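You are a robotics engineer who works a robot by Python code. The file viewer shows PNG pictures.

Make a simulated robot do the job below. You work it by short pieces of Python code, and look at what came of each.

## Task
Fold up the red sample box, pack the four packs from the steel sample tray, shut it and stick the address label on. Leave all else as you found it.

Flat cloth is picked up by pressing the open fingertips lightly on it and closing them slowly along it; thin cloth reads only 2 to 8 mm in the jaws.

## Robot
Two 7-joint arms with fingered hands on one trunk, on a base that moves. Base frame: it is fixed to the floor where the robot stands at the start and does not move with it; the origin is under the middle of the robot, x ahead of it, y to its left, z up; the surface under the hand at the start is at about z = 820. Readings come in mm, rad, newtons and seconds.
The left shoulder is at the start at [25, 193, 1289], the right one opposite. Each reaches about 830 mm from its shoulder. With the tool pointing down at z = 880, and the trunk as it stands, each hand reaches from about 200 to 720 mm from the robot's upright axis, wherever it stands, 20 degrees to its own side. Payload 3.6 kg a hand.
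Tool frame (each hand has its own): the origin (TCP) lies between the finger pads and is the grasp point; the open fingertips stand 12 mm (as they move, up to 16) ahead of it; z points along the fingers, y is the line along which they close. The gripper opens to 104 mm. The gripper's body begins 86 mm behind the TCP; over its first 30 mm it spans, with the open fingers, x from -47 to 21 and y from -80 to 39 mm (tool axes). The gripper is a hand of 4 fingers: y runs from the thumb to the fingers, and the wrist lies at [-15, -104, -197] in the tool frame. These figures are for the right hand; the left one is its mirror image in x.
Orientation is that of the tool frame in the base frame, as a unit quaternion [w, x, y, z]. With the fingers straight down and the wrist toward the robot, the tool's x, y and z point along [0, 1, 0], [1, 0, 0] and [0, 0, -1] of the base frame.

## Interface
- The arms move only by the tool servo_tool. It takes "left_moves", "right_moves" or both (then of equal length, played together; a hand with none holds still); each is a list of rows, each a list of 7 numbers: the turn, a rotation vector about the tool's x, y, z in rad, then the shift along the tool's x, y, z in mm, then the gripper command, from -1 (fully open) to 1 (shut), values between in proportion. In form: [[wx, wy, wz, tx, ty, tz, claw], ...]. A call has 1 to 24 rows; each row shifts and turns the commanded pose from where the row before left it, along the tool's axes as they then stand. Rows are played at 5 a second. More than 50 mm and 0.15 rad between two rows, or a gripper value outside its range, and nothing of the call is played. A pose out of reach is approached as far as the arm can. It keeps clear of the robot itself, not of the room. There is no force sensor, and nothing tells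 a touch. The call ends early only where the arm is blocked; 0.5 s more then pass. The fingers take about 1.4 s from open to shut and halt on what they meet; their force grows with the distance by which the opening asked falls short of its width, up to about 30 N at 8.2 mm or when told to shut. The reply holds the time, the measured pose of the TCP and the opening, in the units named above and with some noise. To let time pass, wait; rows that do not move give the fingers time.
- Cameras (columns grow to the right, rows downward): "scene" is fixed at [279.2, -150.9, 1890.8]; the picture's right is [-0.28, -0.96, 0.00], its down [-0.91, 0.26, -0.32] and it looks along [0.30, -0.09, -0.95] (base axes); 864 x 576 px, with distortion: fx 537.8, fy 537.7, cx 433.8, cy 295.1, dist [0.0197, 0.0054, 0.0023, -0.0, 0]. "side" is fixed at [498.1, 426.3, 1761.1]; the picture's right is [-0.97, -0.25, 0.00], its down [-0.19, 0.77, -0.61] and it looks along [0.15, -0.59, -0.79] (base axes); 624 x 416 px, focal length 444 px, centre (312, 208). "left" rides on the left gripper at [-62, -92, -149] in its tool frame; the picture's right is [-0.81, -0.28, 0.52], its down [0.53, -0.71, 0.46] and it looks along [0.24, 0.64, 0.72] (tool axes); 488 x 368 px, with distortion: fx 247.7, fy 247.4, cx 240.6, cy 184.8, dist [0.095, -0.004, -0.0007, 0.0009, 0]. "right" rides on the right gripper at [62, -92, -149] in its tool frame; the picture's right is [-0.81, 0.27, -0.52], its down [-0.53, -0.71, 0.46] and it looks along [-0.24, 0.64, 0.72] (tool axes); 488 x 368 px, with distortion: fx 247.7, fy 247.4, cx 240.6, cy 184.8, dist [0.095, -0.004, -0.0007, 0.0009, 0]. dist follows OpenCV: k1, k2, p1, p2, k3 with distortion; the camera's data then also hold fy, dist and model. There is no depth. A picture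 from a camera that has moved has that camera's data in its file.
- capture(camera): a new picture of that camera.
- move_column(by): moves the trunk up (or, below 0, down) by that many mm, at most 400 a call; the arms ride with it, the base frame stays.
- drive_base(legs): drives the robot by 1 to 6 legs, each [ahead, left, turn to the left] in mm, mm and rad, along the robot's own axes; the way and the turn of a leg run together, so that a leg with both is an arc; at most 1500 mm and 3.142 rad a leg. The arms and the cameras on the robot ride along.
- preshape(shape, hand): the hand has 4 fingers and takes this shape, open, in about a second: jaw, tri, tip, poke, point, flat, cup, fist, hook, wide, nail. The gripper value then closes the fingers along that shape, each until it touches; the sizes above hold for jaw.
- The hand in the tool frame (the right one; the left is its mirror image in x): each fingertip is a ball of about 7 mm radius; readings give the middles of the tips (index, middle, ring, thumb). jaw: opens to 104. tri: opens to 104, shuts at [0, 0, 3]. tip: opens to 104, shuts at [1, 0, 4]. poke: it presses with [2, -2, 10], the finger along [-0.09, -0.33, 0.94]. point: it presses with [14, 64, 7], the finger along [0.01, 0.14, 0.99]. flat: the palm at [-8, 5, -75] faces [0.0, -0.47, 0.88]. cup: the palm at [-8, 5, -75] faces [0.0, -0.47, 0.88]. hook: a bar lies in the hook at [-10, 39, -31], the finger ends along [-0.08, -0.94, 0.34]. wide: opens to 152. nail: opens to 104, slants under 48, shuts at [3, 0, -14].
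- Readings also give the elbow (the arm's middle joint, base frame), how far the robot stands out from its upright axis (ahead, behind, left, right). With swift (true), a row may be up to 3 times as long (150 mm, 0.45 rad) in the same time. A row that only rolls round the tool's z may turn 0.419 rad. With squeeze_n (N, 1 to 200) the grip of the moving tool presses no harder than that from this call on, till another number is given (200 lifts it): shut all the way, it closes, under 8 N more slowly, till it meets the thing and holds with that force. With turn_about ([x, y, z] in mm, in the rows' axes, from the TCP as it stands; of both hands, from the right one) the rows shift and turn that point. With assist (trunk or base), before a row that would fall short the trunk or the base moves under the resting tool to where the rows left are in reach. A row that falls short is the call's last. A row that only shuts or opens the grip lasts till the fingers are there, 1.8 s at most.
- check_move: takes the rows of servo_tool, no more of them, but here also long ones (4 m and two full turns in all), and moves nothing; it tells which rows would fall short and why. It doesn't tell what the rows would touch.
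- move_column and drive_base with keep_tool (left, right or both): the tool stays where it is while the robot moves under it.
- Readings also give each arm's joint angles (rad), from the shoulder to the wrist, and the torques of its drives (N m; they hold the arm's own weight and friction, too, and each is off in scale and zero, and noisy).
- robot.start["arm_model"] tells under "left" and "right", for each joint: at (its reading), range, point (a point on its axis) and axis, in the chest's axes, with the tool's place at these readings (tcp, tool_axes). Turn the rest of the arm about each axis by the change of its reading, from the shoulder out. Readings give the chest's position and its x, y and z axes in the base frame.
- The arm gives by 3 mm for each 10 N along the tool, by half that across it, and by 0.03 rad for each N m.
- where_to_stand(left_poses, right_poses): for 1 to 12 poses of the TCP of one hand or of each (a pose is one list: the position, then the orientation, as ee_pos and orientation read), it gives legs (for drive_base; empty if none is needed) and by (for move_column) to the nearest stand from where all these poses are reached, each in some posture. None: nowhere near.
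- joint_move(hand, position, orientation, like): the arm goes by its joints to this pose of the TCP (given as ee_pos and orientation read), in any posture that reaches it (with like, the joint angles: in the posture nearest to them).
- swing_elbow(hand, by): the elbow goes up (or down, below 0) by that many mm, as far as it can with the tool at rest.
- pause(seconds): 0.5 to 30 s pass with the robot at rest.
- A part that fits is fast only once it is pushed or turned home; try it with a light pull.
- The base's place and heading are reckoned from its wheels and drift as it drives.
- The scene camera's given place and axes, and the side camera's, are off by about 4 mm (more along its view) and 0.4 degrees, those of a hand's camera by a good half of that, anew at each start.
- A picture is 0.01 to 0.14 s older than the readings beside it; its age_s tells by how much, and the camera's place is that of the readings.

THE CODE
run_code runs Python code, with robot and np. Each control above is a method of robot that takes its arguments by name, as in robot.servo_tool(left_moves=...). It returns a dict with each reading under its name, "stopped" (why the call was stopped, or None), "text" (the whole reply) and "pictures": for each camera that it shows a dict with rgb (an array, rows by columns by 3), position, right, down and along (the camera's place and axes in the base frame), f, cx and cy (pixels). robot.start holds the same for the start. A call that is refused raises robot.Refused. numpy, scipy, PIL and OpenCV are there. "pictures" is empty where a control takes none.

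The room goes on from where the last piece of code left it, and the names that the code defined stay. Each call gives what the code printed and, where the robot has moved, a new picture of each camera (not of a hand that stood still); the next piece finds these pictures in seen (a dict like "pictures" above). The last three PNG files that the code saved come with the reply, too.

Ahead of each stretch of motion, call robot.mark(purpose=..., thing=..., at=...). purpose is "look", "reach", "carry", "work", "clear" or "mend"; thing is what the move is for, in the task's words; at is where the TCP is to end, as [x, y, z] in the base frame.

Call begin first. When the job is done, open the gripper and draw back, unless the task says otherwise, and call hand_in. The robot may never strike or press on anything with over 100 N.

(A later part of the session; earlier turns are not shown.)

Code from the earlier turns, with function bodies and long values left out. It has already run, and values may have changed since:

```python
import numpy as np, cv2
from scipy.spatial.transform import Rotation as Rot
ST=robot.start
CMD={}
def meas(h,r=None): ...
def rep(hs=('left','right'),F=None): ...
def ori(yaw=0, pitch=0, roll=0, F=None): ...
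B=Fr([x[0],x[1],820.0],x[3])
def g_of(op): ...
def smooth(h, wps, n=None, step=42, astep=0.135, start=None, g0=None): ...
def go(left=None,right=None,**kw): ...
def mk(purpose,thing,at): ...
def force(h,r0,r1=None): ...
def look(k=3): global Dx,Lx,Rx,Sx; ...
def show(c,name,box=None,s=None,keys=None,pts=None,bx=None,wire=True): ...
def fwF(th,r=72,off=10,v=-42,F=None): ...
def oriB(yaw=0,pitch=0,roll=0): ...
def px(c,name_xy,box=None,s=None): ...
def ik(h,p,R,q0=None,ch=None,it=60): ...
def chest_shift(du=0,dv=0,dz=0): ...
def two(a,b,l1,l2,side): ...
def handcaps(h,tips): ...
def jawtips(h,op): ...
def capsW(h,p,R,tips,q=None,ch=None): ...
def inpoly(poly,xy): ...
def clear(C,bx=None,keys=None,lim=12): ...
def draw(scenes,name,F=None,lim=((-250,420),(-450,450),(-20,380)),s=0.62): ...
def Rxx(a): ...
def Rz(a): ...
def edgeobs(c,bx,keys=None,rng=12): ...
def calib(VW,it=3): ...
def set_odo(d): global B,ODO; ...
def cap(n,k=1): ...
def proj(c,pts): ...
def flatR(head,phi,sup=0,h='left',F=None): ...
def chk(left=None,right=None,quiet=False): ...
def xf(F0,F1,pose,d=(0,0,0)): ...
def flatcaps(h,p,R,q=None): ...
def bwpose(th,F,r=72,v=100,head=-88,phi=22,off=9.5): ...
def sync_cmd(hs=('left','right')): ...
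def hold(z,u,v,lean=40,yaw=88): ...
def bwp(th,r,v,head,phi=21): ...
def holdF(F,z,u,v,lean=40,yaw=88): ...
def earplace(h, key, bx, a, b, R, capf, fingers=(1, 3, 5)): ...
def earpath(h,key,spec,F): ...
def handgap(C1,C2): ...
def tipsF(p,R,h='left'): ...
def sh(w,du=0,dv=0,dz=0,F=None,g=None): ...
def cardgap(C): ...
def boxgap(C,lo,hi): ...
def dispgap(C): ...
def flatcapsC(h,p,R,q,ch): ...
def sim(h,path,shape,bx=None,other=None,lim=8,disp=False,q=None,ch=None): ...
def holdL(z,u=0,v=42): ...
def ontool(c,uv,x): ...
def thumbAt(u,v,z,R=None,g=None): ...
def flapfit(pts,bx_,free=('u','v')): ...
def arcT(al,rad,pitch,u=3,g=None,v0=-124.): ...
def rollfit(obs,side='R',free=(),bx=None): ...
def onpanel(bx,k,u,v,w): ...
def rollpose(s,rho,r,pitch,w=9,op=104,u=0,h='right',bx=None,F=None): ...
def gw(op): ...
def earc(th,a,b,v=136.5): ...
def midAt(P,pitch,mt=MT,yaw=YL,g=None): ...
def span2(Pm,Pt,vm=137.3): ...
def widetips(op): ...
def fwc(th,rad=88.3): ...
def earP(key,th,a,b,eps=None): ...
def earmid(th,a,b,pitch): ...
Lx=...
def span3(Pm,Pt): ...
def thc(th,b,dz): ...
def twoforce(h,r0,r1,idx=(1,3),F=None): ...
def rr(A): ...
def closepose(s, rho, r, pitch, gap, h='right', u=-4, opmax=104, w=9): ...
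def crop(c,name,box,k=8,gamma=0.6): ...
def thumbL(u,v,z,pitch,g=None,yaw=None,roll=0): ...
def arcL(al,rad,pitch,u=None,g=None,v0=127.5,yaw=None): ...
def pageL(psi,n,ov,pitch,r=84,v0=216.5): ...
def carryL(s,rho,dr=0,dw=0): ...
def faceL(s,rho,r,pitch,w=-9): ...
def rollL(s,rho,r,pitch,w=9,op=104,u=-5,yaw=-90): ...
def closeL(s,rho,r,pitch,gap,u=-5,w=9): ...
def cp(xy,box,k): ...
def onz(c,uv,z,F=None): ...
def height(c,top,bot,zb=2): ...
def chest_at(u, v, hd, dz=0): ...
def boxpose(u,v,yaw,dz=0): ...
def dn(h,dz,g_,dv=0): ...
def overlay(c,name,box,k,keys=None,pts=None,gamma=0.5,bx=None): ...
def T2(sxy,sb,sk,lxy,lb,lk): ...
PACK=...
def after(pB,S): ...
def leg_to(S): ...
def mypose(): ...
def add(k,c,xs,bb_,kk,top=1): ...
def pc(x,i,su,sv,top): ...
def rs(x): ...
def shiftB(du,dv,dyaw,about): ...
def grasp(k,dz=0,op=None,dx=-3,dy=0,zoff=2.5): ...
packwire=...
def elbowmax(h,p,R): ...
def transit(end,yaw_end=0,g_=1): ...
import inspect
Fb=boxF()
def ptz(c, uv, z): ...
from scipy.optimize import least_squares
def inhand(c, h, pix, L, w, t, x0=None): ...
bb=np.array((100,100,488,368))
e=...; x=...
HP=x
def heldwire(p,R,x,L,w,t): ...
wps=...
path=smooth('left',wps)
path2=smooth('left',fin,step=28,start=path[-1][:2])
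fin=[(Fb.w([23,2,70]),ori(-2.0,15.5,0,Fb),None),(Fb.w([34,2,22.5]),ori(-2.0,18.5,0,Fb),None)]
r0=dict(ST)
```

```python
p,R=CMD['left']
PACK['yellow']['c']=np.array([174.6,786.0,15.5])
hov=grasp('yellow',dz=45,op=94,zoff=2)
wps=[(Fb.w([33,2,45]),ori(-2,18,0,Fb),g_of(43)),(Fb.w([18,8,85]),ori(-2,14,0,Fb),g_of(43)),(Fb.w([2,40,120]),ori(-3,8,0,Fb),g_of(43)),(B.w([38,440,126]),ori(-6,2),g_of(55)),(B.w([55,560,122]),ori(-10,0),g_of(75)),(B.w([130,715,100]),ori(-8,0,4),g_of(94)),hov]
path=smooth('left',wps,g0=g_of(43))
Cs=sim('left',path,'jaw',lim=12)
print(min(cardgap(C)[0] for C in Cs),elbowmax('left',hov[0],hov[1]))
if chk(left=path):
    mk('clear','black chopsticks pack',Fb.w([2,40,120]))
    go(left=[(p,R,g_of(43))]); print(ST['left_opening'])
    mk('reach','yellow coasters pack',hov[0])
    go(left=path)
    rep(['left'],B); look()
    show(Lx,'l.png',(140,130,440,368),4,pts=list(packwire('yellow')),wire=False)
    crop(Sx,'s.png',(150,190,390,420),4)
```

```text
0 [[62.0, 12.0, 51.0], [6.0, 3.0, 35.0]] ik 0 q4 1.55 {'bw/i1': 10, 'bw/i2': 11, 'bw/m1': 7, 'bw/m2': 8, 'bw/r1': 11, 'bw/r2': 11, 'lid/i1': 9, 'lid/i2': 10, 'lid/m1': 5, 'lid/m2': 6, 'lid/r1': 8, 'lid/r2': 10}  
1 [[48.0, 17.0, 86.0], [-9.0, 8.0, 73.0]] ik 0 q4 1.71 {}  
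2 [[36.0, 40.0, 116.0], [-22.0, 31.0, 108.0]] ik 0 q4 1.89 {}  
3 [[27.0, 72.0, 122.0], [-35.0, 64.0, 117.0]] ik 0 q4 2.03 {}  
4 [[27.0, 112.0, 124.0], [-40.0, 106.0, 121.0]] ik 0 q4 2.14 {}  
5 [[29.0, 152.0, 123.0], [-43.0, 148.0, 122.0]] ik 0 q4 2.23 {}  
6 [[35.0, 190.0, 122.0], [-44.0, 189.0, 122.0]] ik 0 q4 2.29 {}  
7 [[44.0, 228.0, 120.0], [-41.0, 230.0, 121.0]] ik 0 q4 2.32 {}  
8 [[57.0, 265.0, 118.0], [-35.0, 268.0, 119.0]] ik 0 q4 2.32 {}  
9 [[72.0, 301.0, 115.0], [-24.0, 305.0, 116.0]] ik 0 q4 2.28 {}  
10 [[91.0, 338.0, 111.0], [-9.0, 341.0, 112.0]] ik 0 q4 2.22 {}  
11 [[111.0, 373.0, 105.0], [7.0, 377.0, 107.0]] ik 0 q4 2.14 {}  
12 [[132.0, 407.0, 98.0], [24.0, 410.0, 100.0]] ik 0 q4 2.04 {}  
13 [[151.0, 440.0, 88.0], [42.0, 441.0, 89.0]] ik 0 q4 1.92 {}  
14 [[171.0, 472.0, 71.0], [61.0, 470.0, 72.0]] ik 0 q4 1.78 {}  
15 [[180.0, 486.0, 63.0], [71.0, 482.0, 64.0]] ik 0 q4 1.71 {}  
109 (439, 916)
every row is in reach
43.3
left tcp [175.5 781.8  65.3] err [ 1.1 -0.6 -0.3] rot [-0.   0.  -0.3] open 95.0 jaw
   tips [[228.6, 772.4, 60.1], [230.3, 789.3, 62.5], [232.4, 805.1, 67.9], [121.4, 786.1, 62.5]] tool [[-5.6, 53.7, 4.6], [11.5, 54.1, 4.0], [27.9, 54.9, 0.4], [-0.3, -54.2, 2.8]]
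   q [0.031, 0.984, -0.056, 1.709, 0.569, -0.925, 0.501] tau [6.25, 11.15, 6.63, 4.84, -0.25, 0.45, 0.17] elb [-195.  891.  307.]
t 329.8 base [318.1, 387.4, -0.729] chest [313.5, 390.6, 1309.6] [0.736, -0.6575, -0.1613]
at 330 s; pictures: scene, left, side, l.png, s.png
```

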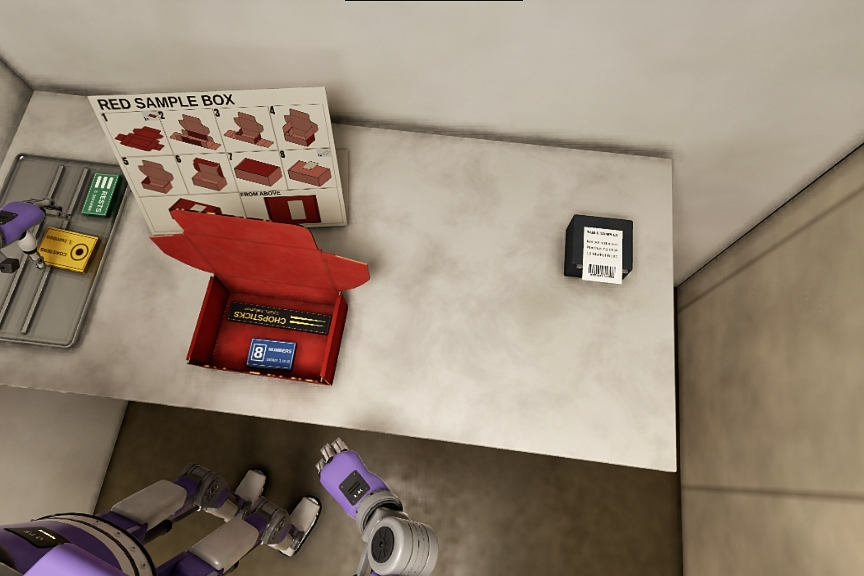

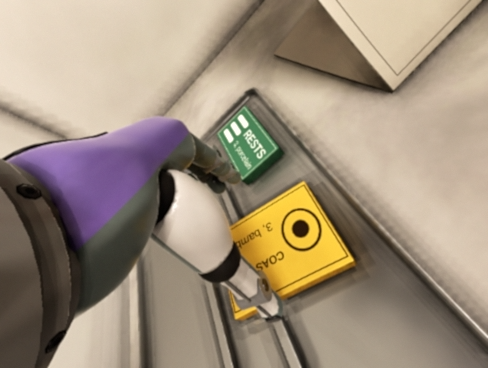

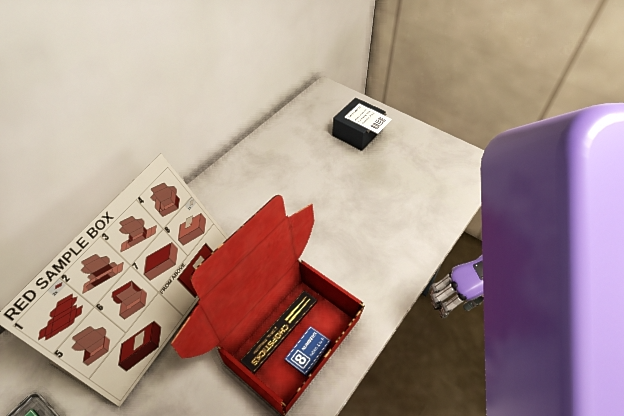

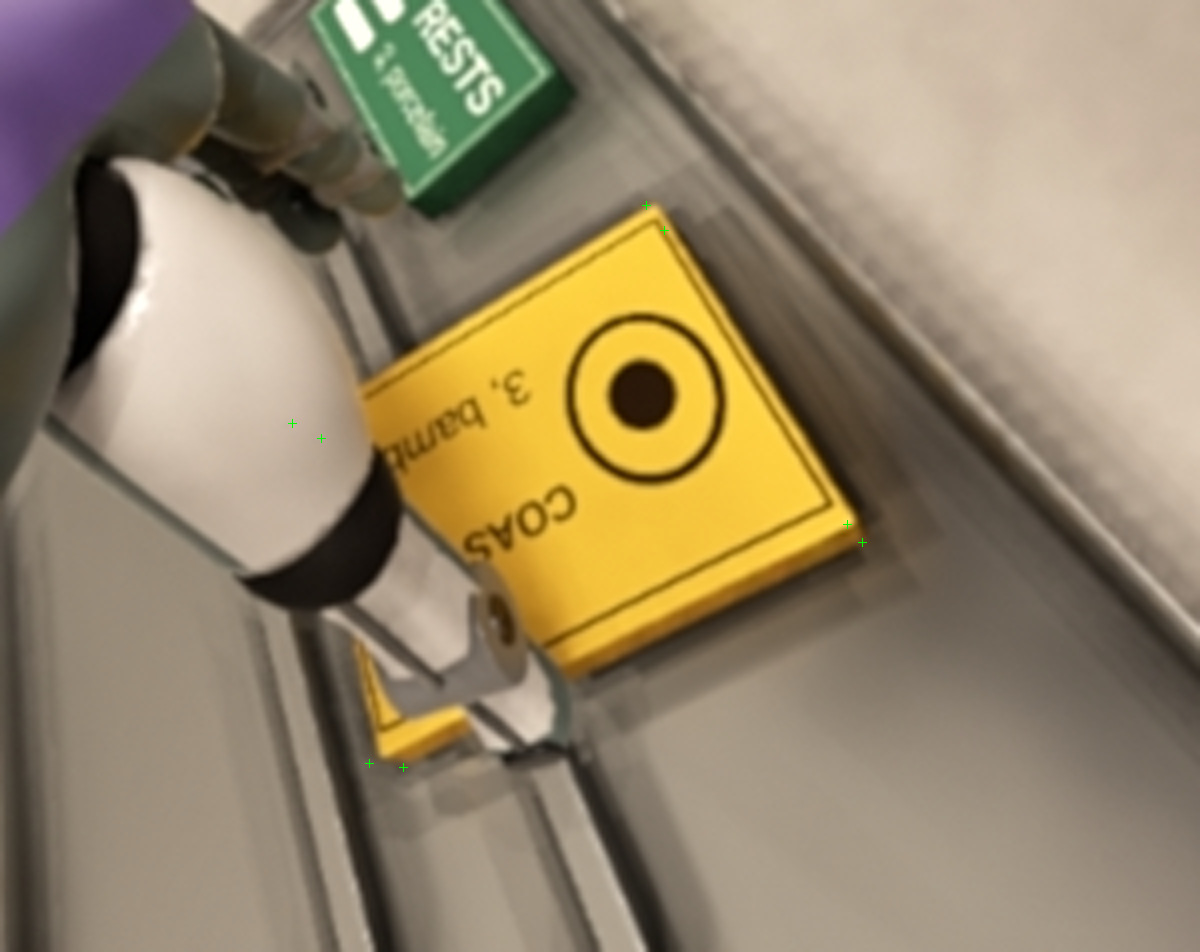

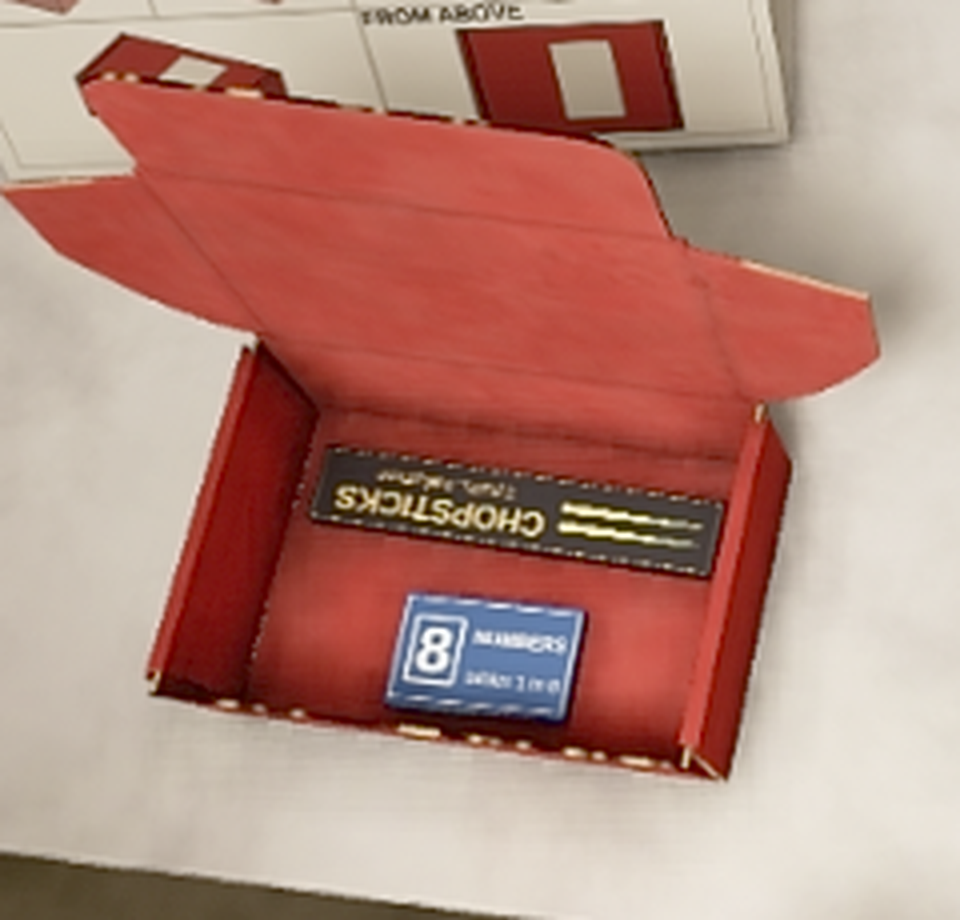

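```python
PACK['yellow']['c']=np.array([175.0,783.7,15.0])
g=grasp('yellow',op=92,dy=0.5,zoff=1.5)
mk('reach','yellow coasters pack',g[0])
r0=dict(ST)
go(left=smooth('left',[g],step=25))
rep(['left'],B); print(force('left',r0))
go(left=[(g[0],g[1],1.0)],squeeze_n=16)
rep(['left'],B); print(force('left',r0))
look()
crop(Lx,'l.png',(100,100,488,368),3)
```

```text
left tcp [173.5 779.2  20.1] err [-1.7 -1.   0.5] rot [-0.1 -0.  -0.3] open 91.1 jaw
   tips [[222.0, 769.8, 14.0], [224.0, 786.8, 17.8], [228.9, 801.3, 23.6], [130.7, 783.1, 16.1]] tool [[-6.1, 49.1, 5.5], [11.3, 49.7, 3.6], [26.7, 53.4, -0.6], [0.0, -43.0, 4.0]]
   q [0.066, 0.897, -0.119, 1.595, 0.499, -0.836, 0.475] tau [6.84, 10.61, 5.65, 4.95, -0.23, 0.68, 0.14] elb [-197.  874.  288.]
t 330.8 base [318.1, 387.4, -0.729] chest [313.5, 390.6, 1309.6] [0.736, -0.6575, -0.1613]
[-2.2  0.8  2.4]
left tcp [173.4 779.5  20.6] err [-1.8 -0.7  1. ] rot [ 0.1 -0.  -0.1] open 87.2 jaw
   tips [[217.3, 772.4, 14.1], [215.9, 788.5, 18.3], [215.3, 803.4, 23.9], [125.3, 783.2, 15.0]] tool [[-4.3, 44.3, 6.1], [12.0, 41.7, 3.6], [27.3, 39.9, -0.3], [-0.6, -48.3, 5.5]]
   q [0.066, 0.899, -0.117, 1.595, 0.501, -0.84, 0.475] tau [7.18, 11.31, 5.47, 4.53, -0.12, 0.5, 0.1] elb [-197.  874.  288.]
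t 332.7 base [318.1, 387.4, -0.729] chest [313.5, 390.6, 1309.6] [0.736, -0.6575, -0.1613]
[-0.4  0.5  0.7]
at 333 s; pictures: scene, left, side, l.png
```

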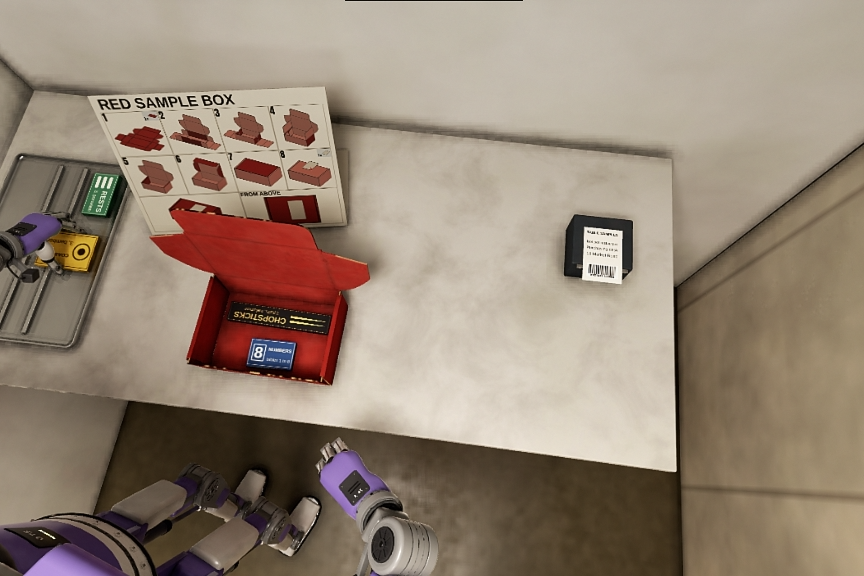

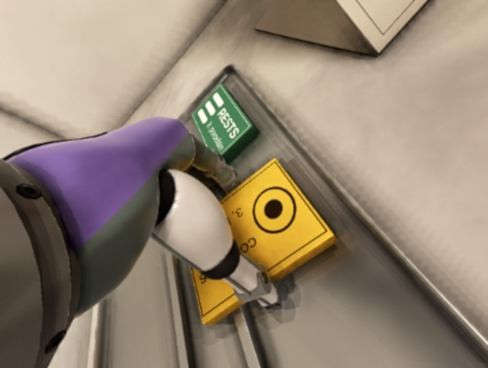

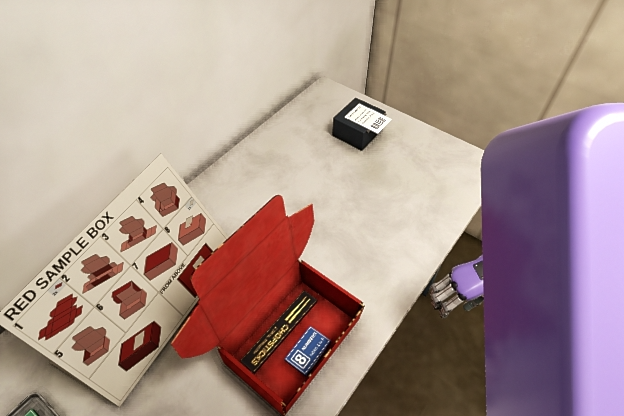

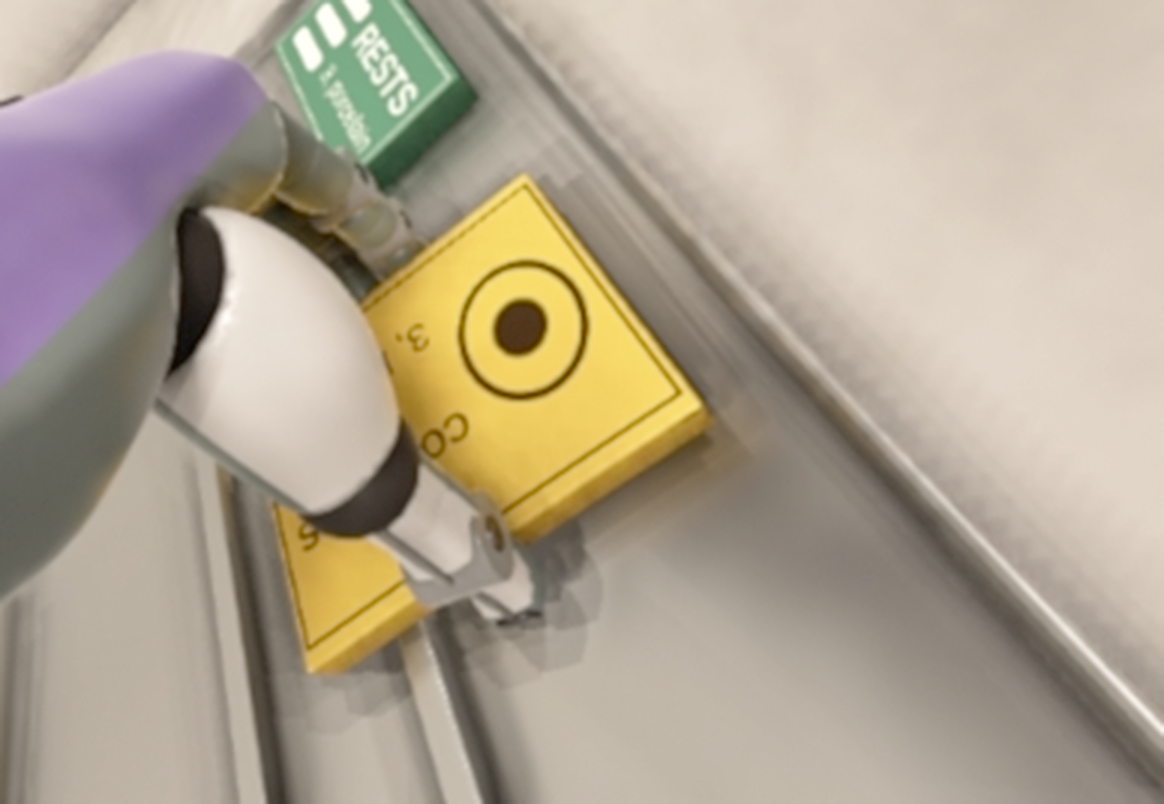

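```python
p,R=CMD['left']
mk('carry','yellow coasters pack into the box',Fb.w([0,0,26]))
go(left=smooth('left',[(p+B.R@[0,-1,18],R,None),(p+B.R@[-12,-14,55],ori(-6,0,3),None)],step=22))
rep(['left'],B)
look()
crop(Lx,'l.png',(100,100,488,368),3)
```

```text
left tcp [163.7 765.3  73.8] err [ 0.4 -0.9 -0.8] rot [-0.1  0.2 -0. ] open 87.3 jaw
   tips [[207.7, 756.0, 67.2], [204.1, 773.3, 70.0], [207.2, 788.8, 74.8], [116.3, 772.4, 70.4]] tool [[-5.0, 44.8, 6.2], [12.0, 39.4, 4.3], [27.9, 40.8, 0.3], [1.9, -47.8, 3.6]]
   q [-0.023, 1.019, -0.031, 1.775, 0.637, -0.909, 0.52] tau [6.81, 12.14, 7.08, 5.2, -0.28, 0.49, 0.19] elb [-202.  898.  317.]
t 334.0 base [318.1, 387.4, -0.729] chest [313.6, 390.6, 1309.6] [0.736, -0.6575, -0.1612]
at 334 s; pictures: scene, left, side, l.png
```

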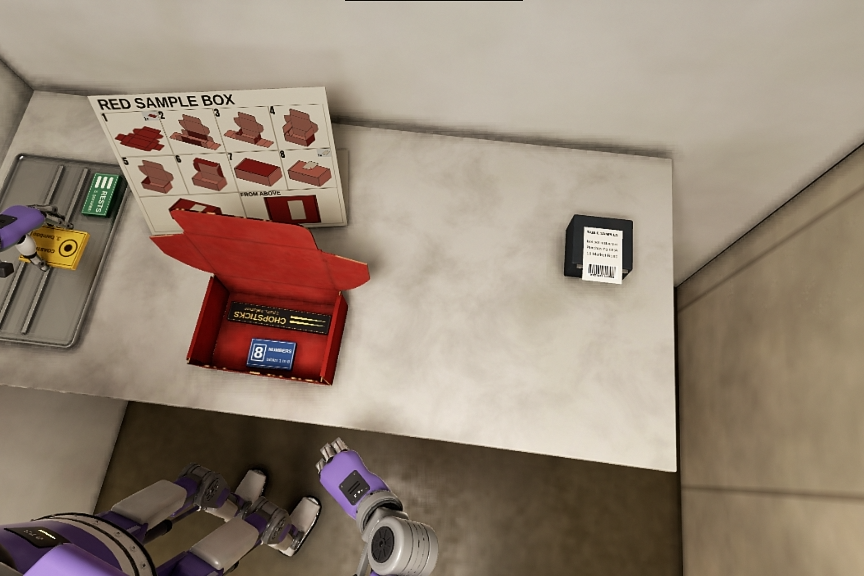

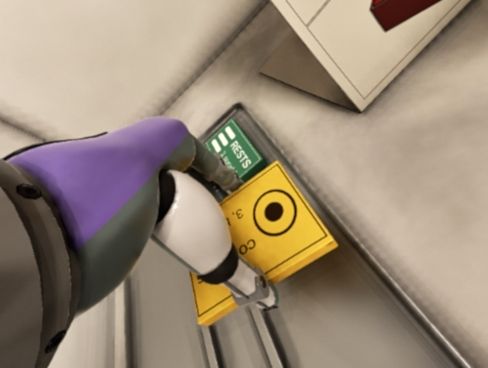

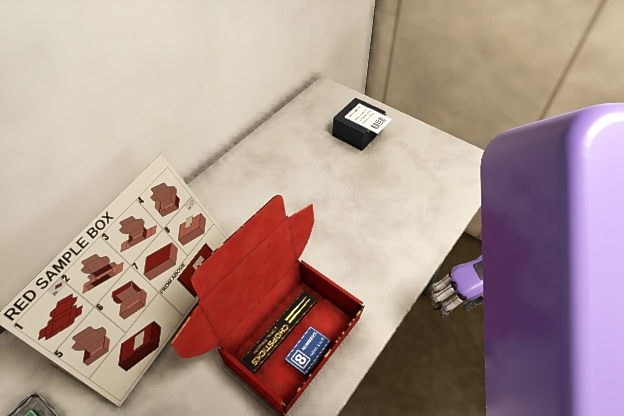

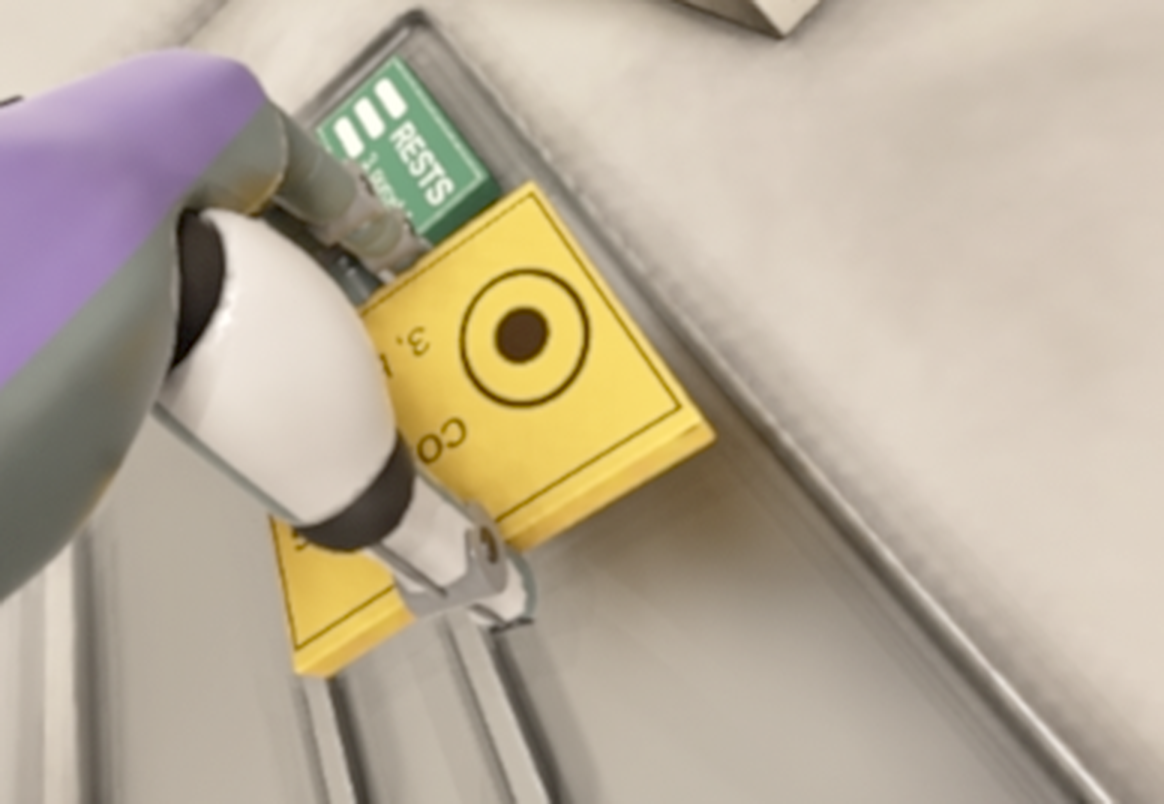

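```python
x,e=inhand(Lx,'left',[((-1,1,1),cp((531,181),bb,3)),((-1,-1,1),cp((700,413),bb,3)),((1,-1,1),cp((297,672),bb,3)),((-1,-1,-1),cp((717,438),bb,3)),((1,-1,-1),cp((326,678),bb,3))],104.8,80.2,13,np.array([3,-2,5,0,0,0.]))
print(x[:3].round(1),np.degrees(x[3:]).round(1),e)
HP=x
for yaw in (-4,):
  for pit in (0,4):
   for u in (0,3):
    R=ori(yaw,pit,0,Fb); p=Fb.w([u,0,28])
    print(pit,u,end=' '); sim('left',[(p,R,g_of(88))],'jaw',lim=16)
    print('     ',Fb.l(heldwire(p,R,HP,104.8,80.2,13))[1::2].round(0).tolist())
```

```text
[ 2.3 -3.3  6.4] [ 2.2  1.8 -4.7] 1.0653888581063597
0 0 0 [[52.0, 7.0, 24.0], [-52.0, 4.0, 26.0]] ik 0 q4 1.56 {'base/i2': 14, 'base/m2': 13, 'base/t2': 15, 'bw/m1': 13, 'bw/m2': 15}  
      [[-43.0, -50.0, 15.0], [37.0, -49.0, 12.0], [-44.0, 55.0, 18.0], [36.0, 56.0, 15.0]]
0 3 0 [[55.0, 7.0, 24.0], [-49.0, 4.0, 26.0]] ik 0 q4 1.56 {'base/i2': 14, 'base/m2': 13, 'base/t2': 15, 'bw/m1': 10, 'bw/m2': 12, 'bw/r1': 14, 'bw/r2': 16}  
      [[-40.0, -50.0, 15.0], [40.0, -49.0, 12.0], [-41.0, 55.0, 18.0], [39.0, 56.0, 15.0]]
4 0 0 [[52.0, 7.0, 28.0], [-52.0, 4.0, 22.0]] ik 0 q4 1.58 {'base/t2': 11, 'table/t2': 14}  
      [[-42.0, -50.0, 12.0], [38.0, -49.0, 15.0], [-43.0, 55.0, 15.0], [37.0, 56.0, 18.0]]
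4 3 0 [[55.0, 7.0, 28.0], [-49.0, 4.0, 22.0]] ik 0 q4 1.57 {'base/t2': 11, 'bw/m1': 13, 'bw/m2': 15, 'table/t2': 14}  
      [[-39.0, -50.0, 12.0], [41.0, -49.0, 15.0], [-40.0, 55.0, 15.0], [40.0, 56.0, 18.0]]
at 334 s; pictures: none, as the robot has not moved
```

```python
Rf=ori(-4,2.2,-1.5,Fb)
wps=[(B.w([115,680,112]),ori(-12,0),None),(B.w([38,540,124]),ori(-12,0),None),(B.w([30,410,124]),ori(-7,1),None),(Fb.w([-3,22,116]),Rf,None),(Fb.w([1,1,80]),Rf,None),(Fb.w([2,1,28.5]),Rf,None)]
path=smooth('left',wps,step=38)
for p_,R_,g_ in path:
    w_=Fb.l(heldwire(p_,R_,HP,104.8,80.2,13)); print(w_.min(0).round(0),w_.max(0).round(0))
Cs=sim('left',[(a,b,g_of(82)) for a,b,c in path],'jaw',lim=20)
print(len(path))
if chk(left=path):
    r0=dict(ST)
    go(left=path)
    rep(['left'],Fb); look()
    crop(Lx,'l.png',(0,0,488,368),2)
    crop(Sx,'s.png',(150,190,390,420),4)
```

```text
[ 60. 394.  66.] [144. 502.  90.]
[ 43. 363.  82.] [130. 474. 104.]
[ 25. 332.  93.] [116. 445. 113.]
[  7. 302.  99.] [ 99. 415. 118.]
[-12. 271. 103.] [ 80. 384. 122.]
[-31. 239. 105.] [ 61. 353. 125.]
[-48. 207. 107.] [ 45. 321. 127.]
[-58. 176. 108.] [ 34. 289. 127.]
[-62. 142. 108.] [ 27. 254. 127.]
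[-63. 106. 108.] [ 24. 216. 127.]
[-61.  70. 108.] [ 24. 179. 127.]
[-57.  35. 109.] [ 26. 141. 126.]
[-50.  -3. 107.] [ 30. 102. 122.]
[-46. -33. 100.] [ 36.  73. 114.]
[-43. -50.  67.] [39. 56. 80.]
[-42. -50.  32.] [39. 56. 46.]
[-42. -50.  15.] [40. 56. 29.]
0 [[154.0, 450.0, 81.0], [56.0, 450.0, 82.0]] ik 0 q4 1.85 {}  
1 [[138.0, 419.0, 96.0], [41.0, 423.0, 97.0]] ik 0 q4 1.96 {}  
2 [[122.0, 388.0, 106.0], [25.0, 395.0, 108.0]] ik 0 q4 2.06 {}  
3 [[105.0, 357.0, 111.0], [8.0, 365.0, 113.0]] ik 0 q4 2.15 {}  
4 [[86.0, 326.0, 115.0], [-11.0, 334.0, 116.0]] ik 0 q4 2.23 {}  
5 [[67.0, 295.0, 118.0], [-31.0, 303.0, 119.0]] ik 0 q4 2.3 {}  
6 [[50.0, 263.0, 119.0], [-47.0, 271.0, 121.0]] ik 0 q4 2.35 {}  
7 [[40.0, 231.0, 120.0], [-57.0, 239.0, 122.0]] ik 0 q4 2.36 {}  
8 [[35.0, 198.0, 120.0], [-63.0, 203.0, 122.0]] ik 0 q4 2.33 {}  
9 [[33.0, 162.0, 120.0], [-65.0, 166.0, 121.0]] ik 0 q4 2.28 {}  
10 [[33.0, 127.0, 121.0], [-64.0, 128.0, 121.0]] ik 0 q4 2.2 {}  
11 [[36.0, 92.0, 121.0], [-61.0, 90.0, 120.0]] ik 0 q4 2.1 {}  
12 [[42.0, 54.0, 118.0], [-56.0, 51.0, 117.0]] ik 0 q4 1.98 {}  
13 [[46.0, 26.0, 111.0], [-51.0, 21.0, 110.0]] ik 0 q4 1.87 {}  
14 [[50.0, 9.0, 78.0], [-48.0, 4.0, 76.0]] ik 0 q4 1.73 {'lid/m1': 19}  
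15 [[50.0, 8.0, 43.0], [-47.0, 4.0, 41.0]] ik 0 q4 1.64 {'bw/m1': 15, 'bw/m2': 17, 'bw/r1': 19, 'lid/m1': 15, 'lid/m2': 17, 'lid/r1': 19}  
16 [[51.0, 9.0, 26.0], [-47.0, 4.0, 24.0]] ik 0 q4 1.59 {'base/i2': 16, 'base/m2': 15, 'base/r2': 19, 'base/t2': 13, 'bw/i1': 20, 'bw/m1': 14, 'bw/m2': 15, 'bw/r1': 17, 'bw/r2': 19, 'lid/m1': 18, 'lid/m2': 20, 'table/i2': 19, 'table/m2': 18, 'table/t2': 16}  
17
every row is in reach
left tcp [ 2.   2.2 27.8] err [-0.   1.2 -0.7] rot [-0.   0.1 -0.3] open 86.9 jaw
   tips [[44.5, -6.2, 22.6], [42.3, 11.1, 24.7], [44.7, 26.9, 28.3], [-45.4, 7.5, 22.4]] tool [[-5.0, 42.8, 6.9], [12.0, 39.4, 4.3], [27.9, 40.8, 0.3], [1.9, -47.8, 3.6]]
   q [0.471, 0.042, -0.857, 1.602, -0.335, -1.431, 1.103] tau [9.46, -3.75, 1.83, 7.71, -0.43, 0.28, 0.1] elb [-224.  295.  191.]
t 337.8 base [318.1, 387.4, -0.729] chest [313.7, 390.3, 1309.3] [0.7358, -0.6573, -0.1629]
at 338 s; pictures: scene, left, side, l.png, s.png
```

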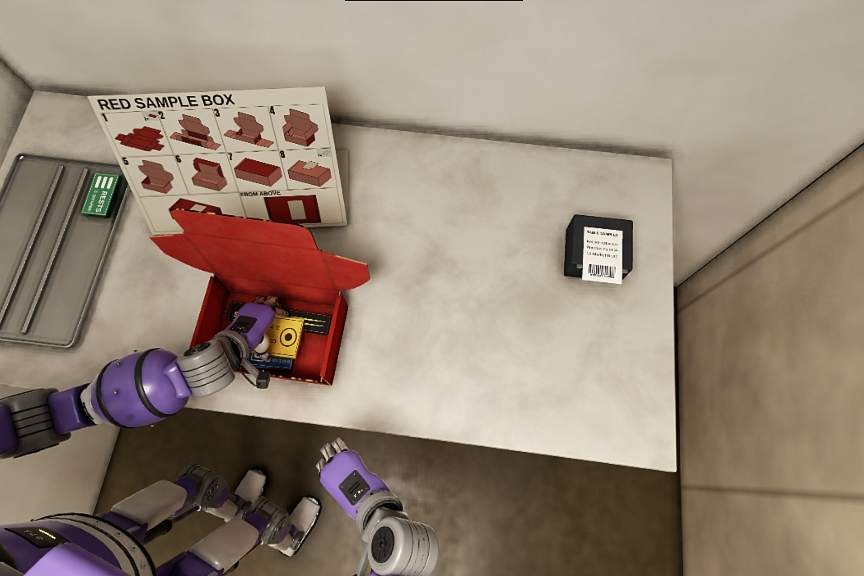

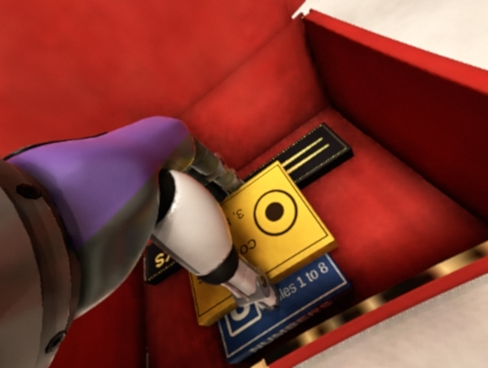

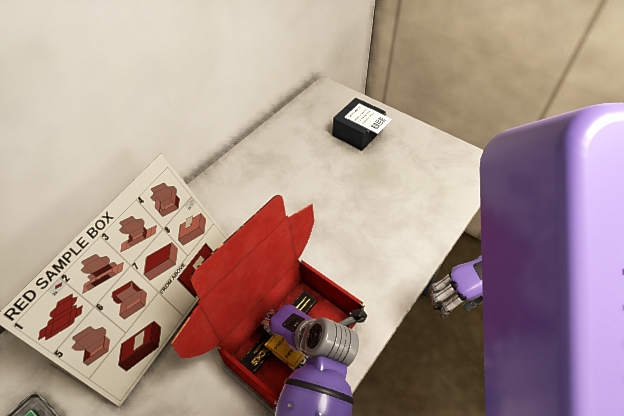

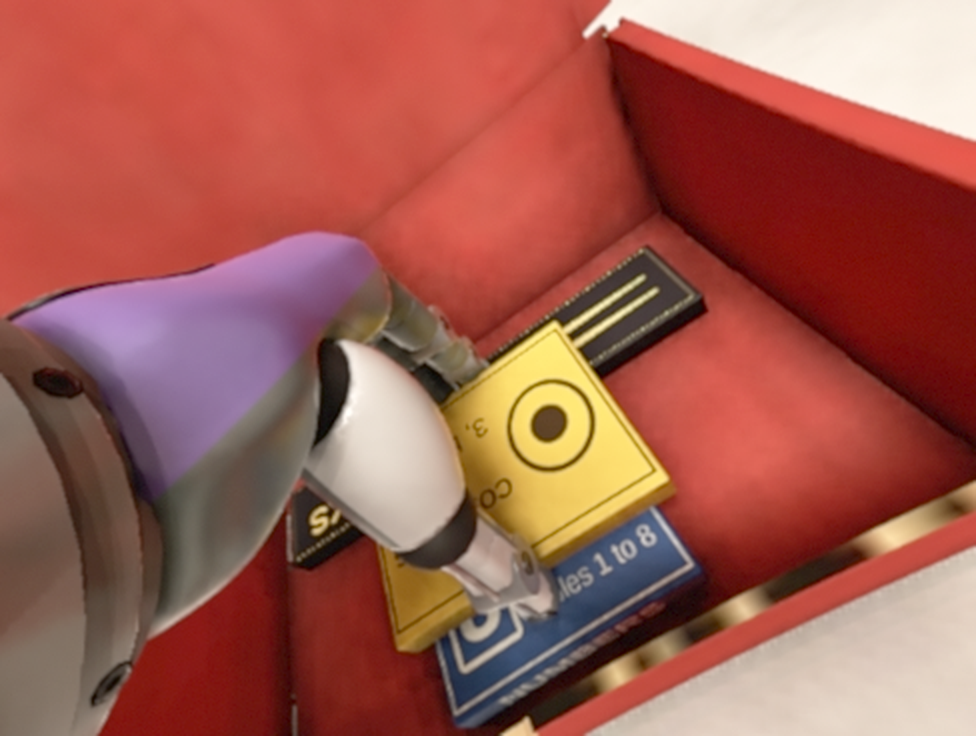

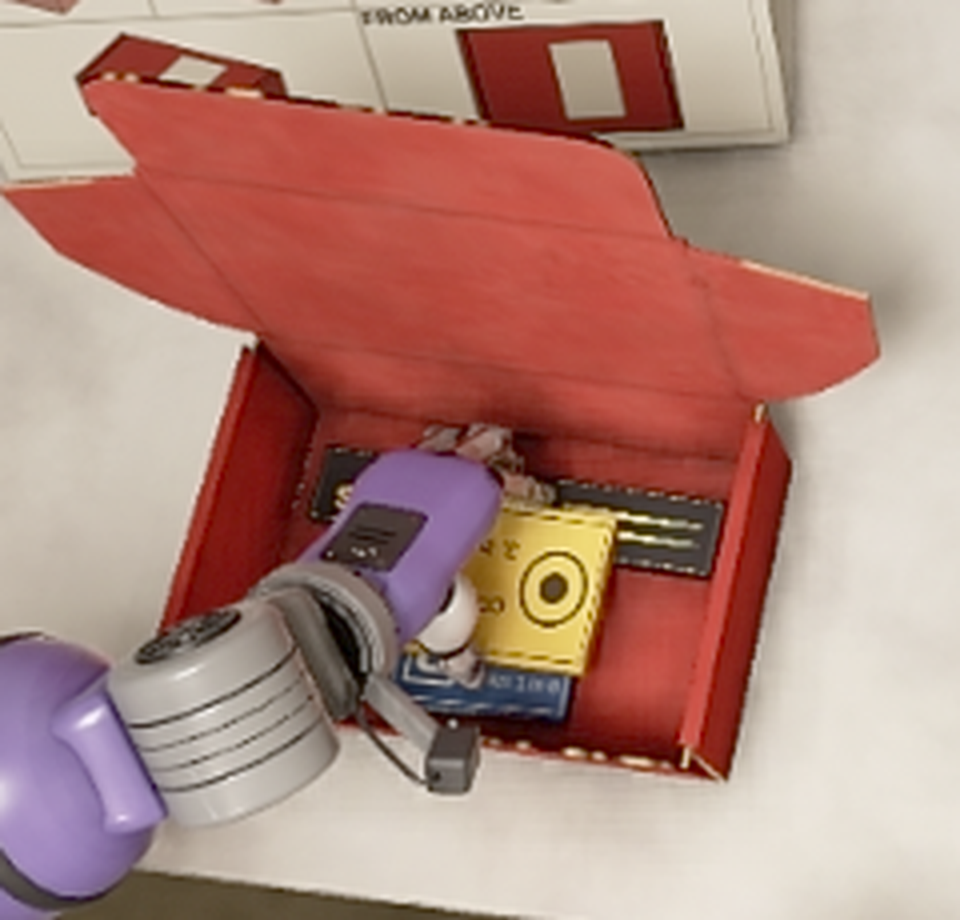

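```python
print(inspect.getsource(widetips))
p,R=CMD['left']
PACK['green']['c']=np.array([311.5,756.1,11.5])
hov=grasp('green',dz=55,op=104,zoff=2)
wps=[(Fb.w([0,2,75]),R,g_of(94)),(Fb.w([-8,25,118]),ori(-4,0,0,Fb),g_of(94)),(B.w([25,430,126]),ori(-8,0),None),(B.w([45,560,124]),ori(-12,0),None),(B.w([150,720,112]),ori(-8,0),None),(B.w([260,755,92]),ori(-1,0),None),(hov[0],hov[1],None)]
path=smooth('left',wps,g0=g_of(94))
Cs=sim('left',path,'jaw',lim=14)
print([cardgap(C) for C in Cs],elbowmax('left',hov[0],hov[1]))
print(chk(left=path))
for u in (-4,0,4):
    sim('left',[(Fb.w([u,0,40]),ori(0,0,0,Fb),gw(110))],lambda g: widetips('left',76*(1-g)),lim=16)
```

```text
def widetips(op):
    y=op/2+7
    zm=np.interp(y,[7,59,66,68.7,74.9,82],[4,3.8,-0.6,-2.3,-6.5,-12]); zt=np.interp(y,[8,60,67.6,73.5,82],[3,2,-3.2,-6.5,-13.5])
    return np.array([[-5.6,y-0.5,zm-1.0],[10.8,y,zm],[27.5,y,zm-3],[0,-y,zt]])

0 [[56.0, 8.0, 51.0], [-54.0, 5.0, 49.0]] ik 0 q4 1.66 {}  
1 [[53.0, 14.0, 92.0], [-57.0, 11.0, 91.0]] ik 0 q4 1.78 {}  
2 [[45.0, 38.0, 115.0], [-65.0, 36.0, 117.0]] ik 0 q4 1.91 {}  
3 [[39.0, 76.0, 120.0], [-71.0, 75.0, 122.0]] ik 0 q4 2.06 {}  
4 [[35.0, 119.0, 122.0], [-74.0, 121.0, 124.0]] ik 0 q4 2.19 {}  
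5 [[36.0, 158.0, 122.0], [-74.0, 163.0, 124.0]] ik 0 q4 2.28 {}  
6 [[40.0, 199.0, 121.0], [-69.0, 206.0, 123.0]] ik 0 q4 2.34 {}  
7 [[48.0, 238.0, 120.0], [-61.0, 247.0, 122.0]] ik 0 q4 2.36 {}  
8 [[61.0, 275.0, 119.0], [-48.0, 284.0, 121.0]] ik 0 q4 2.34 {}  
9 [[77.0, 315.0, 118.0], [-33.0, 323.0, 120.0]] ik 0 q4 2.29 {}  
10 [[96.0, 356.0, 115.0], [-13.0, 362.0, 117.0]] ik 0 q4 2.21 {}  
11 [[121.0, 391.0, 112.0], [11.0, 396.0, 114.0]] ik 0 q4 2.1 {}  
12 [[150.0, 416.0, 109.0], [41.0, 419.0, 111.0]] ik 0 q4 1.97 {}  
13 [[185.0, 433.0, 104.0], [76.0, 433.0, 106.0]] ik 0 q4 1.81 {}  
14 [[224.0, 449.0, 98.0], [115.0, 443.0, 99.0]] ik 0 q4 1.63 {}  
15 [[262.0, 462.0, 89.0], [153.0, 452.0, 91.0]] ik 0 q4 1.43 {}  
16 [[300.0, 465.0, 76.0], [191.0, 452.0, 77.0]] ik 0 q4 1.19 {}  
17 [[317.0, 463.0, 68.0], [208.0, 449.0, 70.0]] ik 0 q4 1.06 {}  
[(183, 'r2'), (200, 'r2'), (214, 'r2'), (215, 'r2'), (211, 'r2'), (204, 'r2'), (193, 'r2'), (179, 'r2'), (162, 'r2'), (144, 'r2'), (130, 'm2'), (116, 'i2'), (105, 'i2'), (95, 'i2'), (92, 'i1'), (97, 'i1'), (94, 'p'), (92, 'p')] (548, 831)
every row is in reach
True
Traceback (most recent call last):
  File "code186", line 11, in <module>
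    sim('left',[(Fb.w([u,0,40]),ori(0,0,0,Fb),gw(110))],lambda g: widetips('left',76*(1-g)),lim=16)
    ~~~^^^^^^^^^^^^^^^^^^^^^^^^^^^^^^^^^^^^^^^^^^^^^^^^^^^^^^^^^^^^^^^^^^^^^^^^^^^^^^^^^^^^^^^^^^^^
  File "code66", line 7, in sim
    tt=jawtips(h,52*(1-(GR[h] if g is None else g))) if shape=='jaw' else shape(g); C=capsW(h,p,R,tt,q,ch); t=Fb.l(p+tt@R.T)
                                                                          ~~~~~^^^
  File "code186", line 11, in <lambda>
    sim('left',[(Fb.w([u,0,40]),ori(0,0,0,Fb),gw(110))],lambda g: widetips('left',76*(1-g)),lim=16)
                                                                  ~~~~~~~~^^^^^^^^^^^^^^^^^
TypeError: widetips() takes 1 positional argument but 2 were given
at 338 s; pictures: scene, side
```

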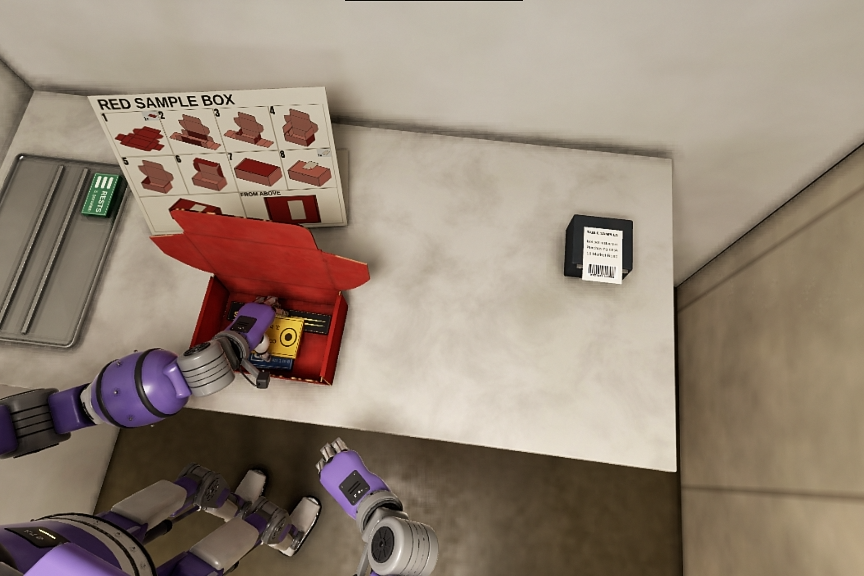

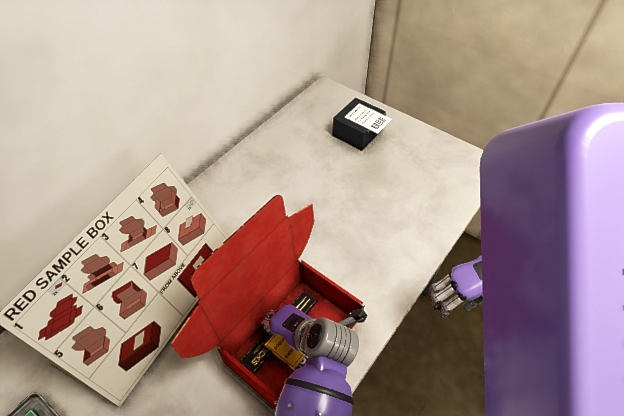

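```python
for u in (-4,0,4):
    sim('left',[(Fb.w([u,0,40]),ori(0,0,0,Fb),gw(110))],lambda g: widetips(76*(1-g)),lim=16)
mk('clear','yellow coasters pack',Fb.w([-8,25,118]))
go(left=[(p,R,g_of(94))]); print(ST['left_opening'],ST['left_fingertips'])
path=[(a,b,g_of(94) if i<3 else -1.0) for i,(a,b,c) in enumerate(path)]
mk('reach','green rests pack',hov[0])
go(left=path)
rep(['left'],B); look()
show(Lx,'l.png',(160,130,400,340),5,pts=list(packwire('green')),wire=False)
crop(Sx,'s.png',(150,190,390,420),4)
```

```text
0 [[58.0, 11.0, 38.0], [-66.0, -0.0, 39.0]] ik 0 q4 1.59 {'fw/t1': 12, 'fw/t2': 10, 'bw/m1': 15, 'lid/m1': 15}  
0 [[62.0, 11.0, 38.0], [-62.0, -0.0, 39.0]] ik 0 q4 1.58 {'fw/t2': 14, 'bw/i2': 14, 'bw/m1': 11, 'bw/m2': 13, 'bw/r2': 13, 'lid/m1': 11, 'lid/m2': 13}  
0 [[66.0, 11.0, 38.0], [-58.0, -0.0, 39.0]] ik 0 q4 1.57 {'bw/i1': 13, 'bw/i2': 10, 'bw/m1': 7, 'bw/m2': 9, 'bw/r1': 15, 'bw/r2': 9, 'lid/i1': 13, 'lid/i2': 15, 'lid/m1': 7, 'lid/m2': 9, 'lid/r1': 15}  
91.1 [[-4.1, 41.2, 7.2], [10.5, 43.5, 3.7], [27.9, 43.6, 0.1], [0.0, -53.5, 3.7]]
left tcp [312.1 753.8  72.2] err [0.5 0.7 0.2] rot [ 0.   0.4 -0.2] open 98.6 jaw
   tips [[369.8, 748.8, 69.0], [370.9, 765.2, 67.4], [372.2, 782.7, 71.2], [252.8, 752.7, 70.5]] tool [[-5.8, 57.7, 2.8], [10.6, 59.0, 4.5], [28.0, 60.6, 0.7], [-0.2, -59.3, 2.1]]
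   q [0.71, 0.745, -0.305, 1.049, 0.648, -0.913, 0.232] tau [13.11, 9.14, 4.37, 5.92, -0.07, 0.73, 0.14] elb [-76. 796. 300.]
t 343.2 base [318.1, 387.4, -0.729] chest [313.1, 390.5, 1307.7] [0.7361, -0.6576, -0.1603]
at 343 s; pictures: scene, left, side, l.png, s.png
```

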